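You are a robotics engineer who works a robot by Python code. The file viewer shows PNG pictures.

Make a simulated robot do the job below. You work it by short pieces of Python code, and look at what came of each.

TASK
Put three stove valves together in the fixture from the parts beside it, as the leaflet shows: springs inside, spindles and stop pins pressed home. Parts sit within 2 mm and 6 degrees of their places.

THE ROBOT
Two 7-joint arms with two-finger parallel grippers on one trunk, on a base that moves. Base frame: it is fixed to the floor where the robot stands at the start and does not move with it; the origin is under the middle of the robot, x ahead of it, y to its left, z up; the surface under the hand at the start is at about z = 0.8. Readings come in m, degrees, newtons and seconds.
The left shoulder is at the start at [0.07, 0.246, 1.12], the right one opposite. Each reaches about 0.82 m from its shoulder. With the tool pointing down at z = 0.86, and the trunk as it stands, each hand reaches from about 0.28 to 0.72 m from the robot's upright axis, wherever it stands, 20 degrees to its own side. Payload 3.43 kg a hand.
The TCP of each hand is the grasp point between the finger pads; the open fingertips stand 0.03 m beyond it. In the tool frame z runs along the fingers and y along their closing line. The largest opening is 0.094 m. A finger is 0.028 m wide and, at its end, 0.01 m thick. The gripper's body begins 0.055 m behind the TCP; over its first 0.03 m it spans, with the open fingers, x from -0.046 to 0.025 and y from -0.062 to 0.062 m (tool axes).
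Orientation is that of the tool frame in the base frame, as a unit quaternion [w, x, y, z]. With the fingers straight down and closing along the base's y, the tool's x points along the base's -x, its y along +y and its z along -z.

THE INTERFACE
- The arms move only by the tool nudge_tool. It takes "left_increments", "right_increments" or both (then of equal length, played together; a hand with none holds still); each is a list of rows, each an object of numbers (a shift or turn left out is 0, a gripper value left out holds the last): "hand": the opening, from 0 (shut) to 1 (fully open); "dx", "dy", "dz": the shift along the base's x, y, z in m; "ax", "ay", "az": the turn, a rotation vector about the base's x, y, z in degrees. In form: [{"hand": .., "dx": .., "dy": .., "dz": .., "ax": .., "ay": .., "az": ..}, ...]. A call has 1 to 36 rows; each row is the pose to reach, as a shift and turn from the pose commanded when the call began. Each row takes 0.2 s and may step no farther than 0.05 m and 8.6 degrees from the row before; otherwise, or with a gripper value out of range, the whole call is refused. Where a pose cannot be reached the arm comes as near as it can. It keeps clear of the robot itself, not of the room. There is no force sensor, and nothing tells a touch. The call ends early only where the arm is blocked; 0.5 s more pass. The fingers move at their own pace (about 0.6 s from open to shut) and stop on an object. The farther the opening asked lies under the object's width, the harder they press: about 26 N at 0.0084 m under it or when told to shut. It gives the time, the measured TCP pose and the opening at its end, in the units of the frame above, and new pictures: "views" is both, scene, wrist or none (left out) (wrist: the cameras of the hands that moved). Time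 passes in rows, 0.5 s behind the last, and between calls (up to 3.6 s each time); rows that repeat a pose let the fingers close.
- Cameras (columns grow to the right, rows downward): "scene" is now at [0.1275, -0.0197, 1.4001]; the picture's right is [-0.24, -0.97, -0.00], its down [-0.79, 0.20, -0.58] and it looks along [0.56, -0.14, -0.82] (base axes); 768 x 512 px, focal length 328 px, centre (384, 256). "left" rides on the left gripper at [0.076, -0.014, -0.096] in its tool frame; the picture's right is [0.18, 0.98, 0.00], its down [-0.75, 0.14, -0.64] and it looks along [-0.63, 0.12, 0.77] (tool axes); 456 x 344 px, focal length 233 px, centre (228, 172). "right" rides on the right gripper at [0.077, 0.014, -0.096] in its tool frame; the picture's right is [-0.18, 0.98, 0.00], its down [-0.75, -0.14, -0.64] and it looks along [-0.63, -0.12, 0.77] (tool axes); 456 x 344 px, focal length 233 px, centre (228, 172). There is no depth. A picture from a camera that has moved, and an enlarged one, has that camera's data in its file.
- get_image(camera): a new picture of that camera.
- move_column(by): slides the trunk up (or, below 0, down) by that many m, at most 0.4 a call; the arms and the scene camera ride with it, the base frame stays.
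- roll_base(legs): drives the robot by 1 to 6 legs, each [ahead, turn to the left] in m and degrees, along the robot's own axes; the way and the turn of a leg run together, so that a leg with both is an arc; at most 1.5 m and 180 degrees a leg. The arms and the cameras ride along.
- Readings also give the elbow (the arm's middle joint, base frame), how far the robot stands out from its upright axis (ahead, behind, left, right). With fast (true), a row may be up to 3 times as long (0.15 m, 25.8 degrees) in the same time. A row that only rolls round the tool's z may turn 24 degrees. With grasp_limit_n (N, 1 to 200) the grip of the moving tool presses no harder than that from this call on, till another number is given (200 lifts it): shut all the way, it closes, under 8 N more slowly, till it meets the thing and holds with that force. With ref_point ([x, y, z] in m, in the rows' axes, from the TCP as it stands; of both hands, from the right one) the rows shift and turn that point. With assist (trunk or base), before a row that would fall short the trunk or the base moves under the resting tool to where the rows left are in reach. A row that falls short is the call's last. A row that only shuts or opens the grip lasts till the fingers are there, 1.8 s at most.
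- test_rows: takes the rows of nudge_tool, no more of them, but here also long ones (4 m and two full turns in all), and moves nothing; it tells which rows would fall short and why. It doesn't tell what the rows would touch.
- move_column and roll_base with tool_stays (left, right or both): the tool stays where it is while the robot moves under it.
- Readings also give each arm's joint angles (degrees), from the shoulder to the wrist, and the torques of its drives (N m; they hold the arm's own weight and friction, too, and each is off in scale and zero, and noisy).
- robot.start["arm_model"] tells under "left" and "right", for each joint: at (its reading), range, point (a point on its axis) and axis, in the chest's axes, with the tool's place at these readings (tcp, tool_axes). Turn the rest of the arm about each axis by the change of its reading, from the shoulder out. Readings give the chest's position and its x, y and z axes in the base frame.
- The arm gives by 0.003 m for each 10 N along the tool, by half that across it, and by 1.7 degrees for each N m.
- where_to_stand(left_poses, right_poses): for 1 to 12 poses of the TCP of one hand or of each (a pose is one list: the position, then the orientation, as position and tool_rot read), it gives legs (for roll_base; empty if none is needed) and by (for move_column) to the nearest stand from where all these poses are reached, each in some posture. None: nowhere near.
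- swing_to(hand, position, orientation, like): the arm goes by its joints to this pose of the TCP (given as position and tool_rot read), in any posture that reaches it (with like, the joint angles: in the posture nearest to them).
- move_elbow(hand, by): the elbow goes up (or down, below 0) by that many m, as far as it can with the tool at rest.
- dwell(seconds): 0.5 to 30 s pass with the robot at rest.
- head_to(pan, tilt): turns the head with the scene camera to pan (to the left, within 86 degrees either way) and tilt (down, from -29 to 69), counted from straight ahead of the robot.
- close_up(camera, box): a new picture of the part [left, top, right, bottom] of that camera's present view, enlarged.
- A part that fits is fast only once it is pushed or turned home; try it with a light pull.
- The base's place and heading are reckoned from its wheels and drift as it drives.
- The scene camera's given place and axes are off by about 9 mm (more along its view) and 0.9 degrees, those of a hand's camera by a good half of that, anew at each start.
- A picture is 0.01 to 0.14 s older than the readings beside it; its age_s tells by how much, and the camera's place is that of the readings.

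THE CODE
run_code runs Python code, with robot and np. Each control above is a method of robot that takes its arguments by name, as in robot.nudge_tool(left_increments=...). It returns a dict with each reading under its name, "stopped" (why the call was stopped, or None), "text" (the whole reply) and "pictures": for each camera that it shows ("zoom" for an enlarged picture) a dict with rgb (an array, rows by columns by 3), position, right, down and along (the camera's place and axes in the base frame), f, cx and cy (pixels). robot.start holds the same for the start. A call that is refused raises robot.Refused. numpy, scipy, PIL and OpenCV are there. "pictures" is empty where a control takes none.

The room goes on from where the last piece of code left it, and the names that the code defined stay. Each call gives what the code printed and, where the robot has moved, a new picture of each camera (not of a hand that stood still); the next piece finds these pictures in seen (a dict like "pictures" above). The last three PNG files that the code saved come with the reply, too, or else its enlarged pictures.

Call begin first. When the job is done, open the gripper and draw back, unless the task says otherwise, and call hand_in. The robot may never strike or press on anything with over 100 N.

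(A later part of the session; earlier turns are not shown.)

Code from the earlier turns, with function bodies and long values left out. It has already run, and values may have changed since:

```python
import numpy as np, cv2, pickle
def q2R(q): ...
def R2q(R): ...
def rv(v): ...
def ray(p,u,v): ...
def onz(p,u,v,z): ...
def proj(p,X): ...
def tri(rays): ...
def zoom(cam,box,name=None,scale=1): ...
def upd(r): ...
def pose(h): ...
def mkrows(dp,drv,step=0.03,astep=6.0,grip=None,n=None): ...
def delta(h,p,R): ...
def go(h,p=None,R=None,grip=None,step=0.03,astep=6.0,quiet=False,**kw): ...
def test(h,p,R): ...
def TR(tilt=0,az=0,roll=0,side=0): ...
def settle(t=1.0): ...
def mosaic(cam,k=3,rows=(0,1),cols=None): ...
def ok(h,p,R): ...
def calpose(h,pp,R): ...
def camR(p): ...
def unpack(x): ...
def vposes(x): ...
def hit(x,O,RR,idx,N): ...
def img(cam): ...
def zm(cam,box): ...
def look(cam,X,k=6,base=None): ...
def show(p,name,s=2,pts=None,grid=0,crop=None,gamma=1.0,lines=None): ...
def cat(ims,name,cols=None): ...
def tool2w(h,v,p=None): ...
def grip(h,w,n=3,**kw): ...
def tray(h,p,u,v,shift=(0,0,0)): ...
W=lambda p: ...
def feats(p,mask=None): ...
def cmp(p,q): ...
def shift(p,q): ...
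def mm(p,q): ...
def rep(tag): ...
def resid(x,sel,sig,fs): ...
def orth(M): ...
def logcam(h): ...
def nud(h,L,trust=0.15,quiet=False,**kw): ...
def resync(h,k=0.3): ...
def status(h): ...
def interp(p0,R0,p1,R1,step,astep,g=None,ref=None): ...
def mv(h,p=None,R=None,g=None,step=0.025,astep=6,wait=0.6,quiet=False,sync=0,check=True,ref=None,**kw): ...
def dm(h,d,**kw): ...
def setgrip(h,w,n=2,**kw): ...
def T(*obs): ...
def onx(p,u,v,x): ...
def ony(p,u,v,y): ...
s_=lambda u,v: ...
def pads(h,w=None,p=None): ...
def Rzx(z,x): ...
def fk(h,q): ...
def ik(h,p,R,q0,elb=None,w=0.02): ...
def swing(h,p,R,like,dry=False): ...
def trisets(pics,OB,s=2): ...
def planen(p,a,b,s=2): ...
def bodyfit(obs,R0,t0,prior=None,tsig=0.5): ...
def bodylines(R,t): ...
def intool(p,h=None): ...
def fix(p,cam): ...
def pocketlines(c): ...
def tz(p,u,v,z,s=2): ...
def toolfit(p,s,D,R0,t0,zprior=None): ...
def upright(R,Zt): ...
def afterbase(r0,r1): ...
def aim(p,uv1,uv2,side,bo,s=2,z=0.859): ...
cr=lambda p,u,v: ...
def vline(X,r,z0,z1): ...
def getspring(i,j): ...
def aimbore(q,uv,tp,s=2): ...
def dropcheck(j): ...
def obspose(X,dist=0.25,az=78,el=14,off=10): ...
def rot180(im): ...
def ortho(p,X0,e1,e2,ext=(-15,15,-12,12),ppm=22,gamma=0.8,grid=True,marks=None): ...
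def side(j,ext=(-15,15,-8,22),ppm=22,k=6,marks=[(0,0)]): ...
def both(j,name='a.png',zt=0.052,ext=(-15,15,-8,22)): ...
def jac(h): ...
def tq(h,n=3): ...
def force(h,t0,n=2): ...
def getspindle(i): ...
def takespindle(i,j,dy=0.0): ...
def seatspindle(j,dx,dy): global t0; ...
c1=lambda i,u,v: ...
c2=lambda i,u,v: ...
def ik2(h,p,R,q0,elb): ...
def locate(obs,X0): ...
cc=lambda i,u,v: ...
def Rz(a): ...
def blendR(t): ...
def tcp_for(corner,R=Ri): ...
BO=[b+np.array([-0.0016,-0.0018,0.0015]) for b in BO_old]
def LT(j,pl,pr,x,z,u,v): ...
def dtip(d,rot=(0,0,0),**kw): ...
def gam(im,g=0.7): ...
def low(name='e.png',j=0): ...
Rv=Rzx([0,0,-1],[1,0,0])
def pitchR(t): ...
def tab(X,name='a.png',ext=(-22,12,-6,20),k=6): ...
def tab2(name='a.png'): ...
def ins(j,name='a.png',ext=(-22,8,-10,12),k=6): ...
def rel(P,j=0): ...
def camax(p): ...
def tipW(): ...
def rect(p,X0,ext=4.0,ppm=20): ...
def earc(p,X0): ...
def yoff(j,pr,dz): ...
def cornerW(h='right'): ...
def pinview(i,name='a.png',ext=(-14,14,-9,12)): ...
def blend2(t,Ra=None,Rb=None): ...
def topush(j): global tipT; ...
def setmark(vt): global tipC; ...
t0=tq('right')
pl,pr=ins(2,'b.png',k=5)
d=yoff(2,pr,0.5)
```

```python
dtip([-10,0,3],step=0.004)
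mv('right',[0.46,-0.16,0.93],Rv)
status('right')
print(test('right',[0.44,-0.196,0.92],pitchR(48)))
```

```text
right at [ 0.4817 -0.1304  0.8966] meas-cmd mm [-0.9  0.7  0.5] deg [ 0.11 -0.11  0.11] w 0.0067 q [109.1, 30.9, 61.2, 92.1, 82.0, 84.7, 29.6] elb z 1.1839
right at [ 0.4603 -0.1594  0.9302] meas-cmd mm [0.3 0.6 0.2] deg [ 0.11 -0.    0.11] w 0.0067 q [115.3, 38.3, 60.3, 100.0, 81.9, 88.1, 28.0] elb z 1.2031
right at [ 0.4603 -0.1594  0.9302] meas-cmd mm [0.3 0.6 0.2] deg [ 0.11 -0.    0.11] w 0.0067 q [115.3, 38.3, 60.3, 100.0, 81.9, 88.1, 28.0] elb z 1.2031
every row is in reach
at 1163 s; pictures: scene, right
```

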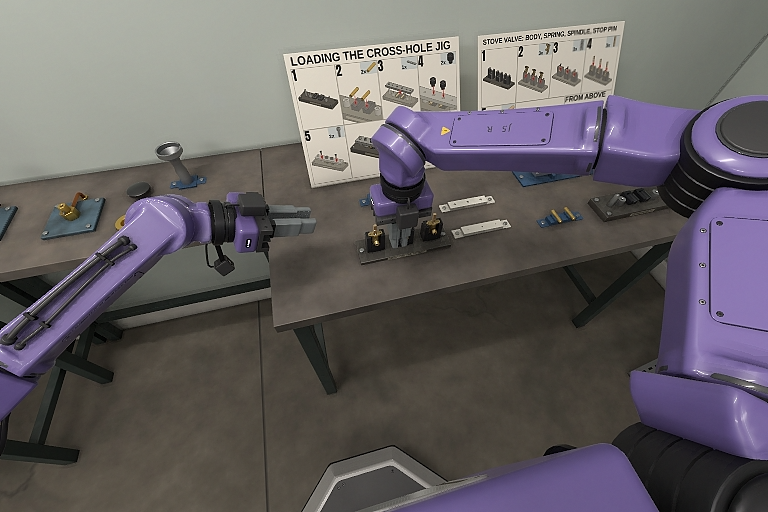

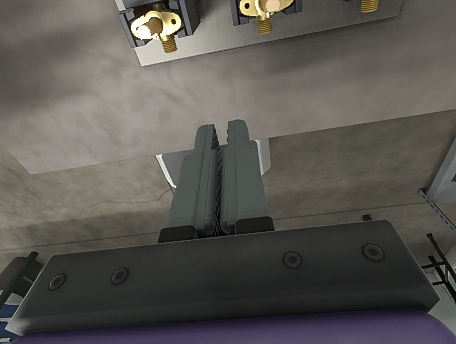

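```python
mv('right',[0.44,-0.196,0.92],pitchR(48))
status('right')
import inspect
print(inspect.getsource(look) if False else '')
ims=[]
for j in (2,1,0):
    p=look('right',np.array(BO[j])+np.array([0,0,0.002]),5)
    ims.append(p['rgb'] if isinstance(p,dict) else p)
print([getattr(i,'shape',None) for i in ims])
cat(ims,'fin.png')
```

```text
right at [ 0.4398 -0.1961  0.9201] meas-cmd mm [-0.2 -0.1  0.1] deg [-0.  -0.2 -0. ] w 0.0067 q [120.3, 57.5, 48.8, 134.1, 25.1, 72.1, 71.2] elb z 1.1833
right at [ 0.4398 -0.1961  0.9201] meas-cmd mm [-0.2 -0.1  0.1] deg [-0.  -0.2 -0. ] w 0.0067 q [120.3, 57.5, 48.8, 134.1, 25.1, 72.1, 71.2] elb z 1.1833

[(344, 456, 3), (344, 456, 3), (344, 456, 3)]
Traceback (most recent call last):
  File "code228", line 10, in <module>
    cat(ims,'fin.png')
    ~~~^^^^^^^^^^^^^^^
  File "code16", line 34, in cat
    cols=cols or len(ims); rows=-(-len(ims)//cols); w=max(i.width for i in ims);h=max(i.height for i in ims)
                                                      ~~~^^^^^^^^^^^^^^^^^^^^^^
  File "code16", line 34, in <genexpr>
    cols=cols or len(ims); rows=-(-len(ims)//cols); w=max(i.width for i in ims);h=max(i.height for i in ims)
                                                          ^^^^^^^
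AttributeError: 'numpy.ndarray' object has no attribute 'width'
at 1166 s; pictures: scene, right, 2833_zoom.png, 2835_zoom.png, 2837_zoom.png
```

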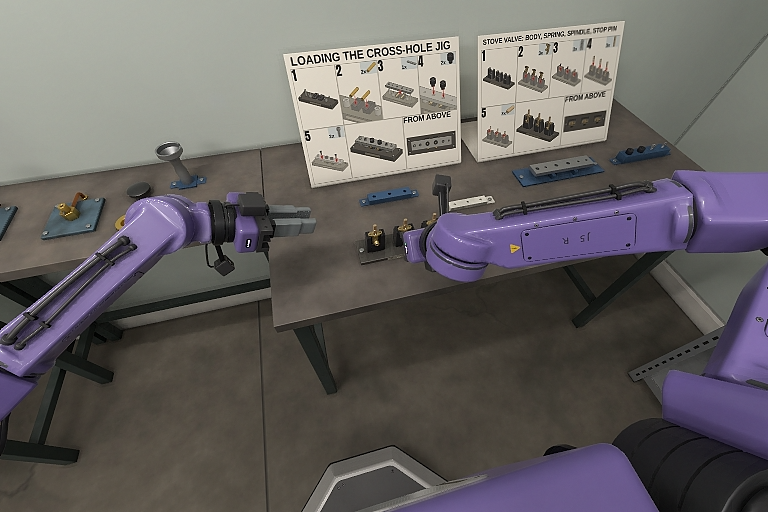

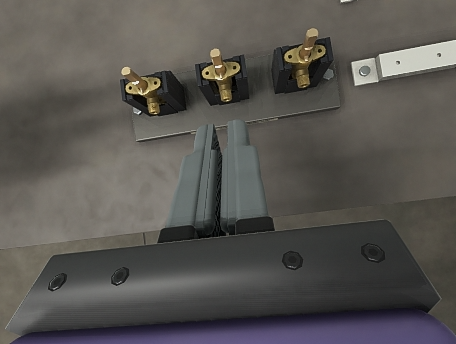

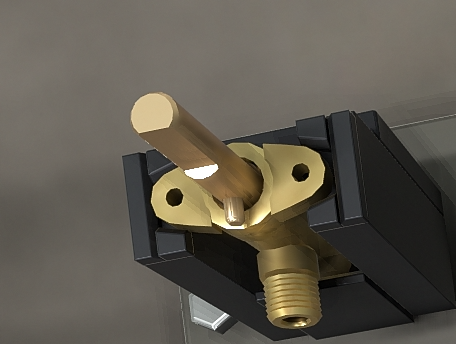

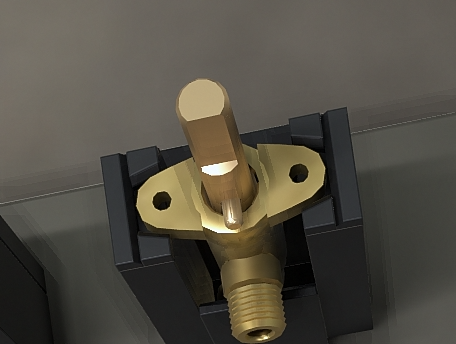

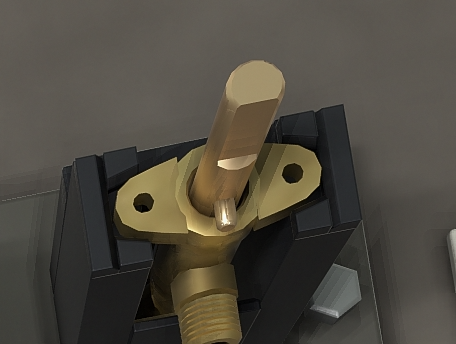

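```python
print(test('right',[0.40,-0.30,0.98],pitchR(48)))
mv('right',[0.40,-0.30,0.98],pitchR(48))
dm('left',[-40,90,30])
setgrip('right',0.094,4); setgrip('left',0.094,4)
status('right'); status('left')
a=robot.close_up(camera='scene',box=[470,15,635,165])['pictures']['zoom']
b=robot.close_up(camera='scene',box=[345,185,465,275])['pictures']['zoom']
from PIL import Image
Image.fromarray(a['rgb']).resize((a['rgb'].shape[1]*2,a['rgb'].shape[0]*2),Image.LANCZOS).save('leaf.png')
Image.fromarray(b['rgb']).resize((b['rgb'].shape[1]*2,b['rgb'].shape[0]*2),Image.LANCZOS).save('fix.png')
```

```text
every row is in reach
right at [ 0.401  -0.2988  0.9788] meas-cmd mm [ 1.   1.2 -1.2] deg [ 0.04 -0.09 -0.11] w 0.0067 q [137.6, 93.7, 44.5, 143.0, 33.3, 79.8, 33.7] elb z 1.1006
left at [0.4623 0.1077 0.9922] meas-cmd mm [-1.1 -0.5 -0.5] deg [-0.18 -0.21 -0.07] w 0.0199 q [53.8, 60.1, 125.1, 109.7, -45.0, -54.6, -36.7] elb z 1.0287
right at [ 0.4016 -0.2982  0.9792] meas-cmd mm [ 1.6  1.8 -0.8] deg [ 0.15 -0.09 -0.07] w 0.094 q [137.5, 93.9, 44.4, 143.0, 33.2, 79.7, 33.6] elb z 1.1005
left at [0.4626 0.1076 0.9927] meas-cmd mm [-0.8 -0.6  0. ] deg [-0.18 -0.21 -0.07] w 0.0941 q [54.0, 60.0, 125.0, 109.6, -45.0, -54.6, -36.6] elb z 1.0298
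at 1174 s; pictures: scene, right, left, leaf.png, fix.png
```

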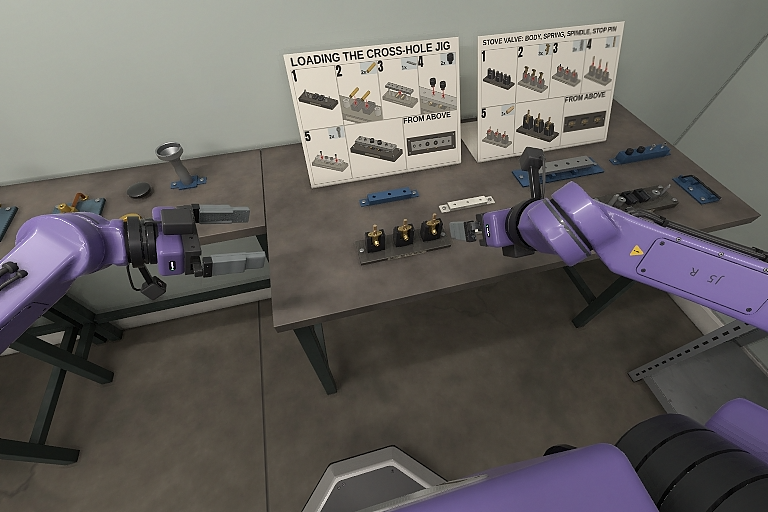

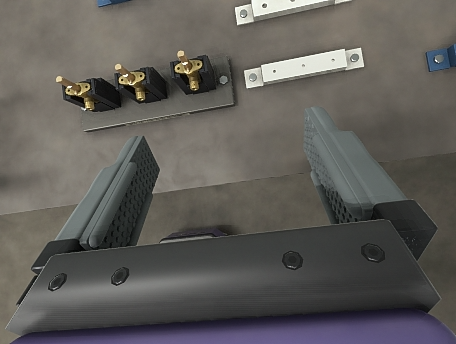

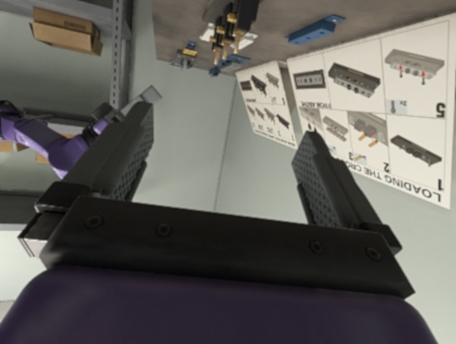

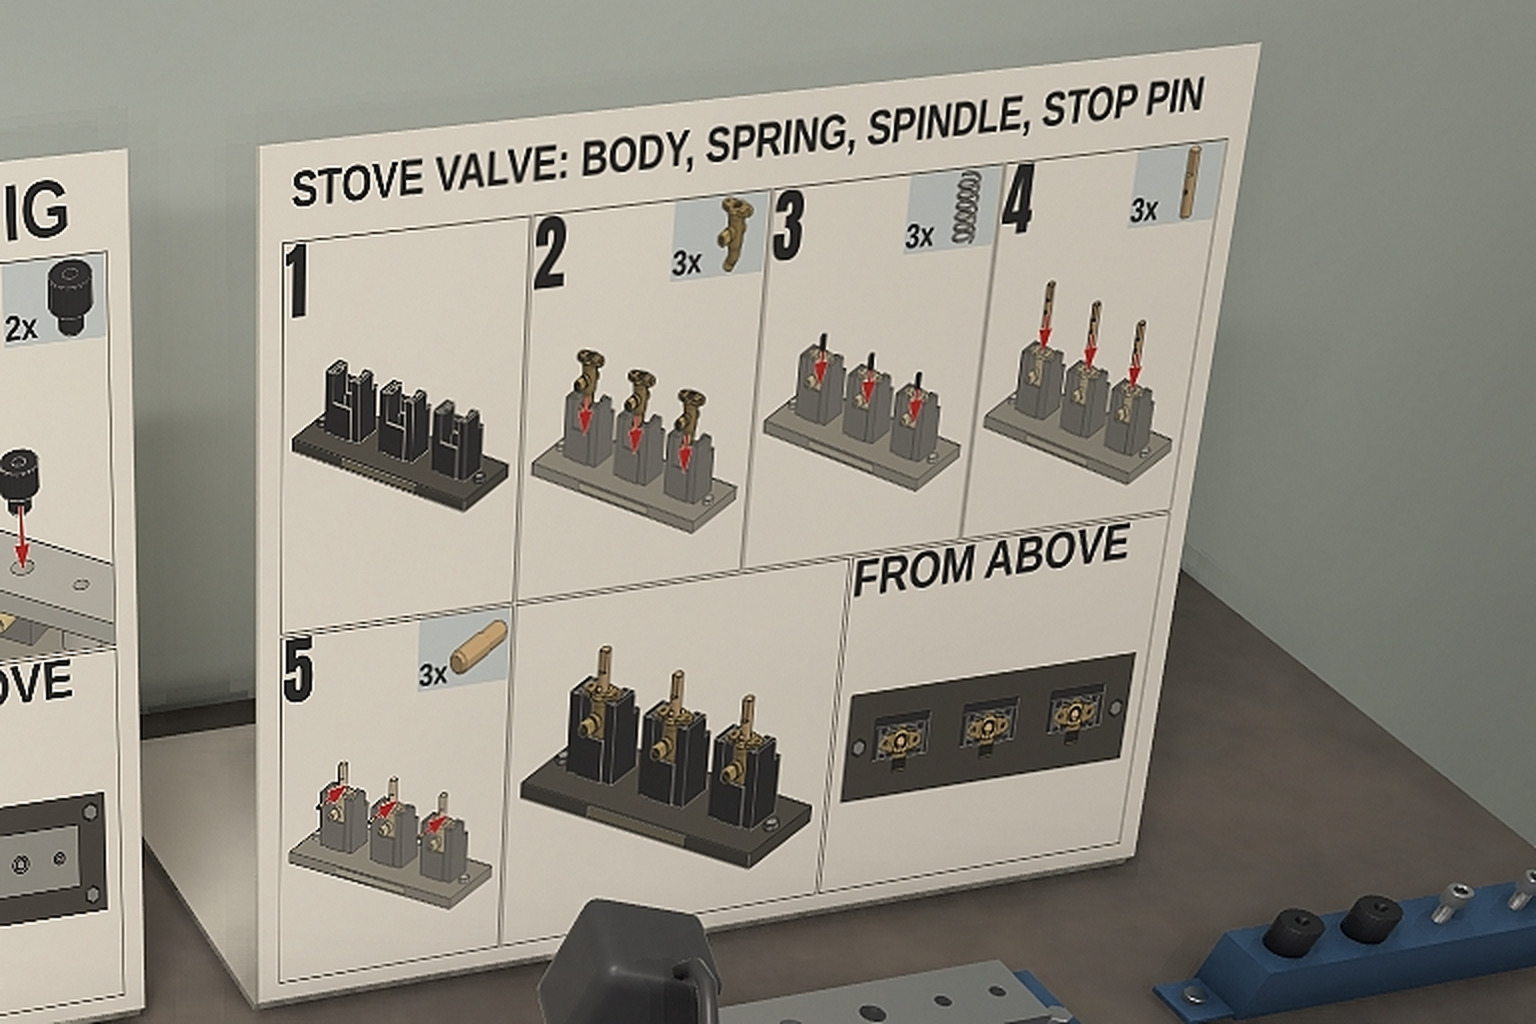

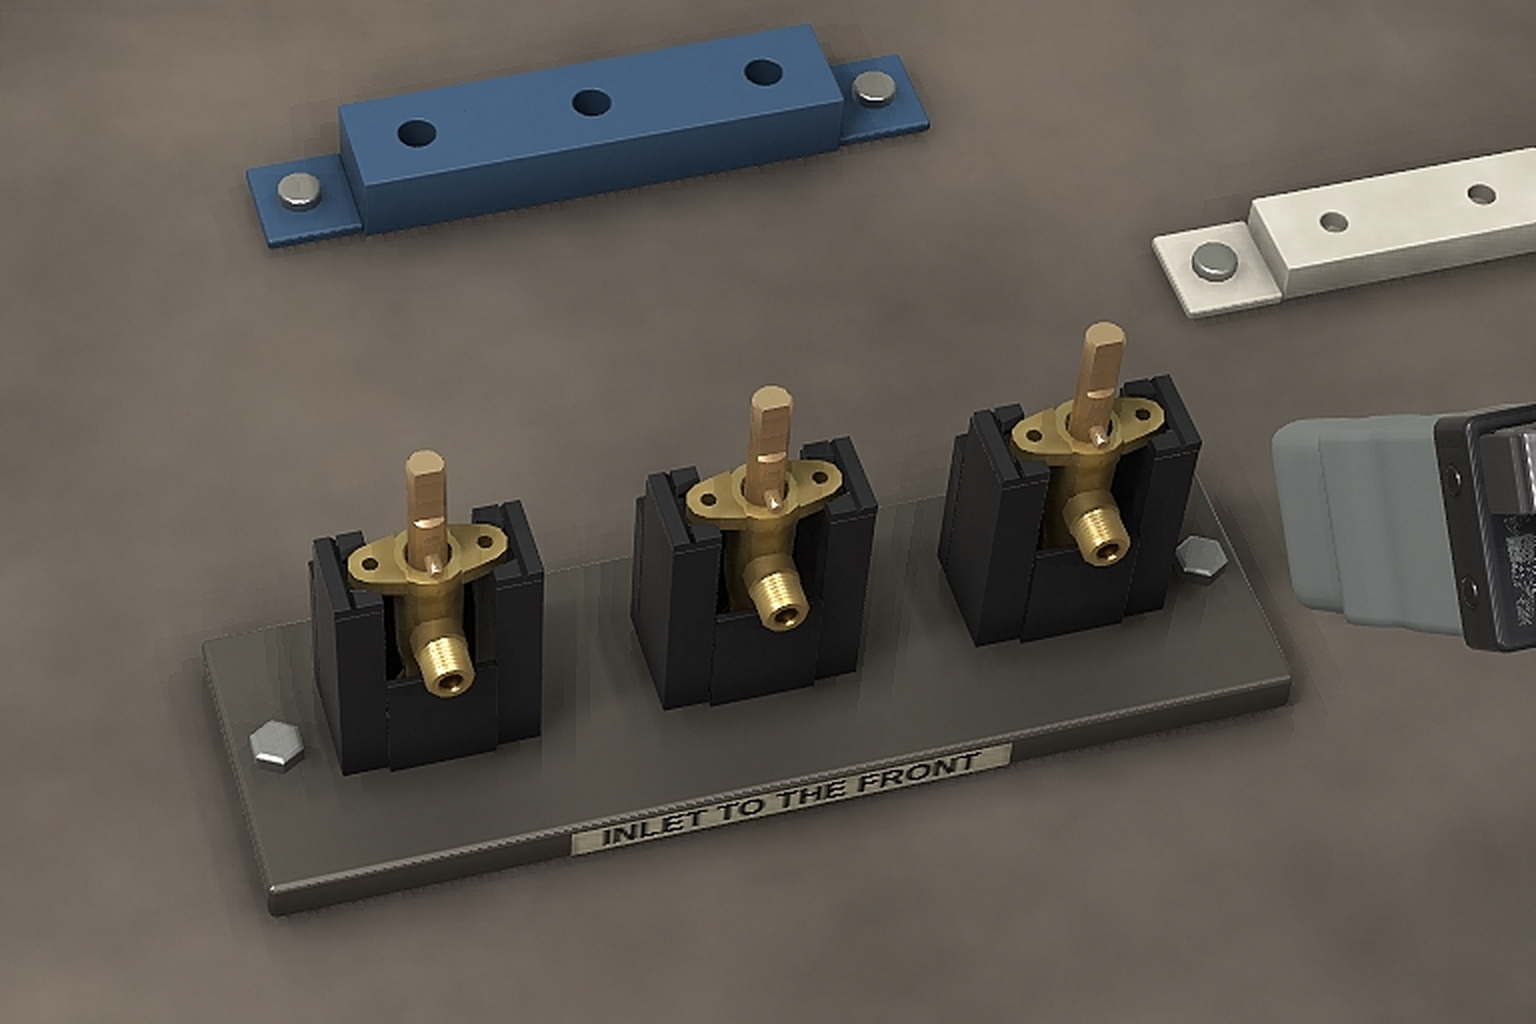

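```python
robot.dwell(seconds=5)
b2=robot.close_up(camera='scene',box=[345,185,465,275])['pictures']['zoom']
Image.fromarray(b2['rgb']).resize((b2['rgb'].shape[1]*2,b2['rgb'].shape[0]*2),Image.LANCZOS).save('fix2.png')
print(np.abs(b2['rgb'].astype(float)-b['rgb'].astype(float)).mean())
```

```text
0.8964801364474826
at 1179 s; pictures: scene, fix2.png
```

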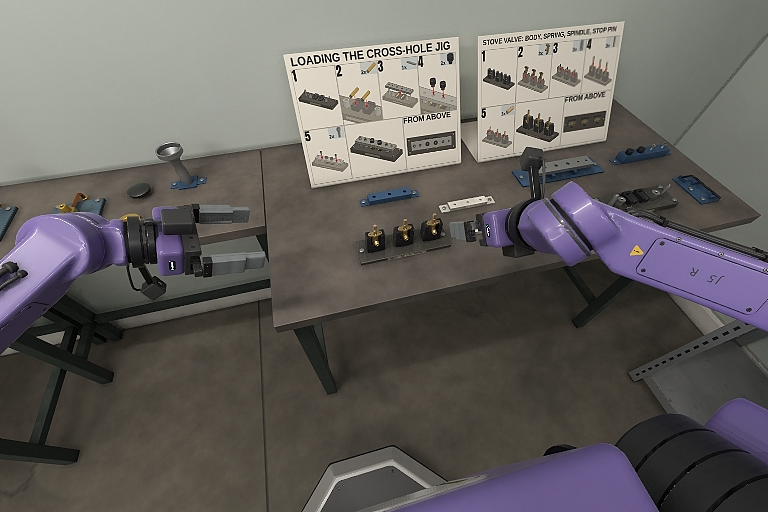

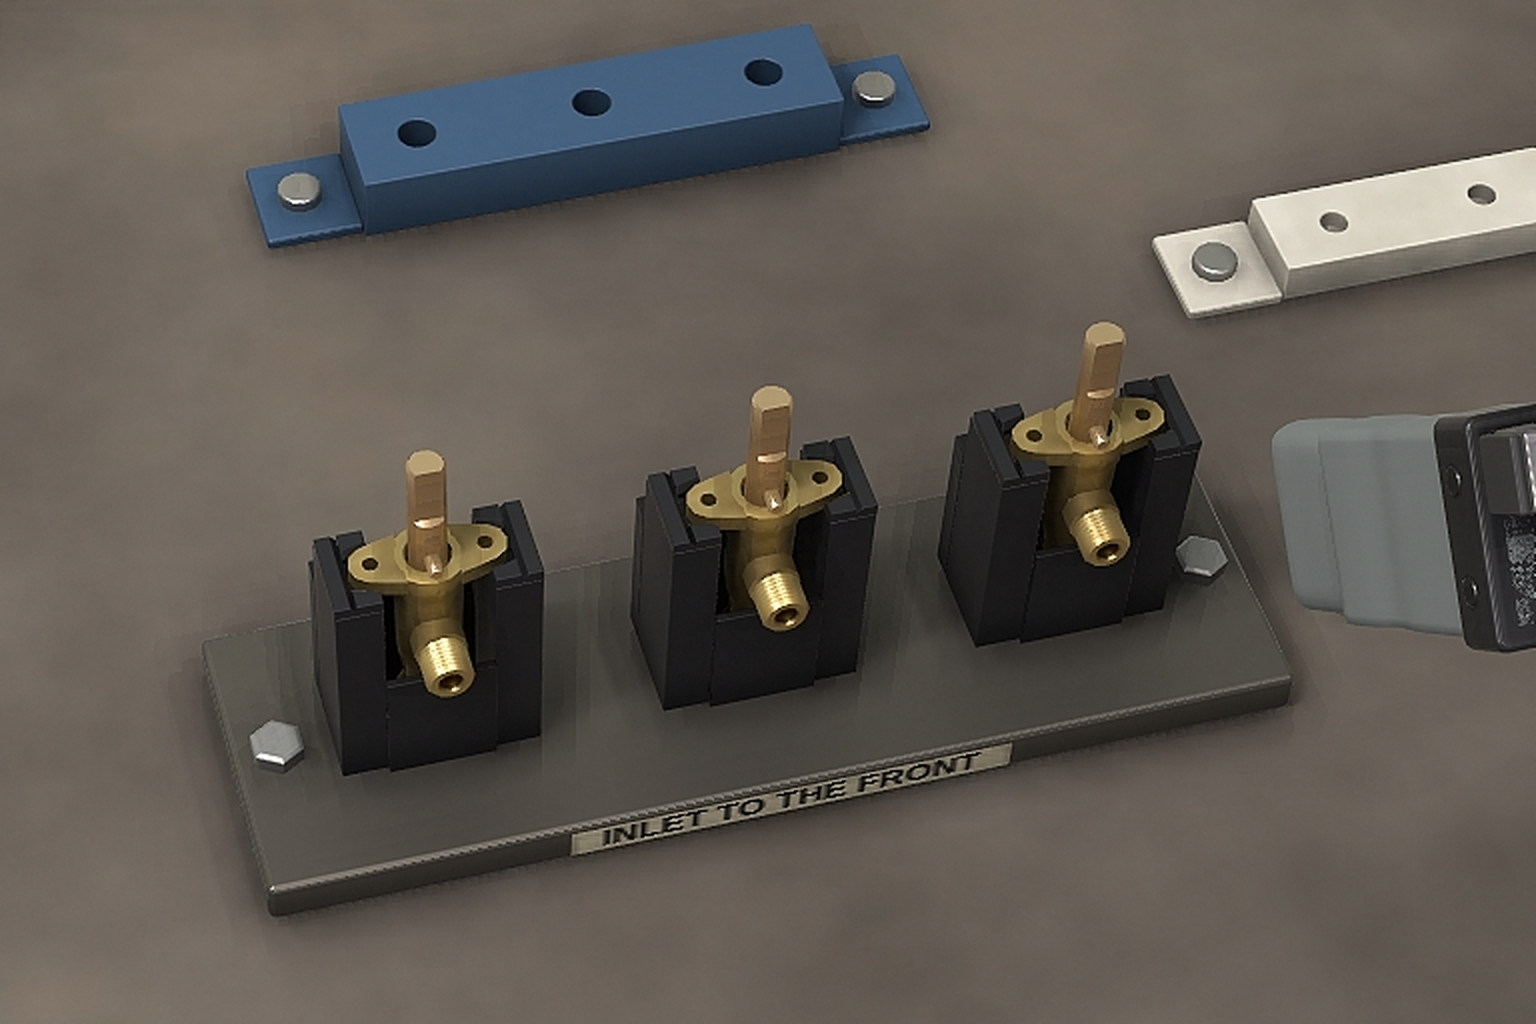

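Request:
hand_in()

```text
Handed in.
```

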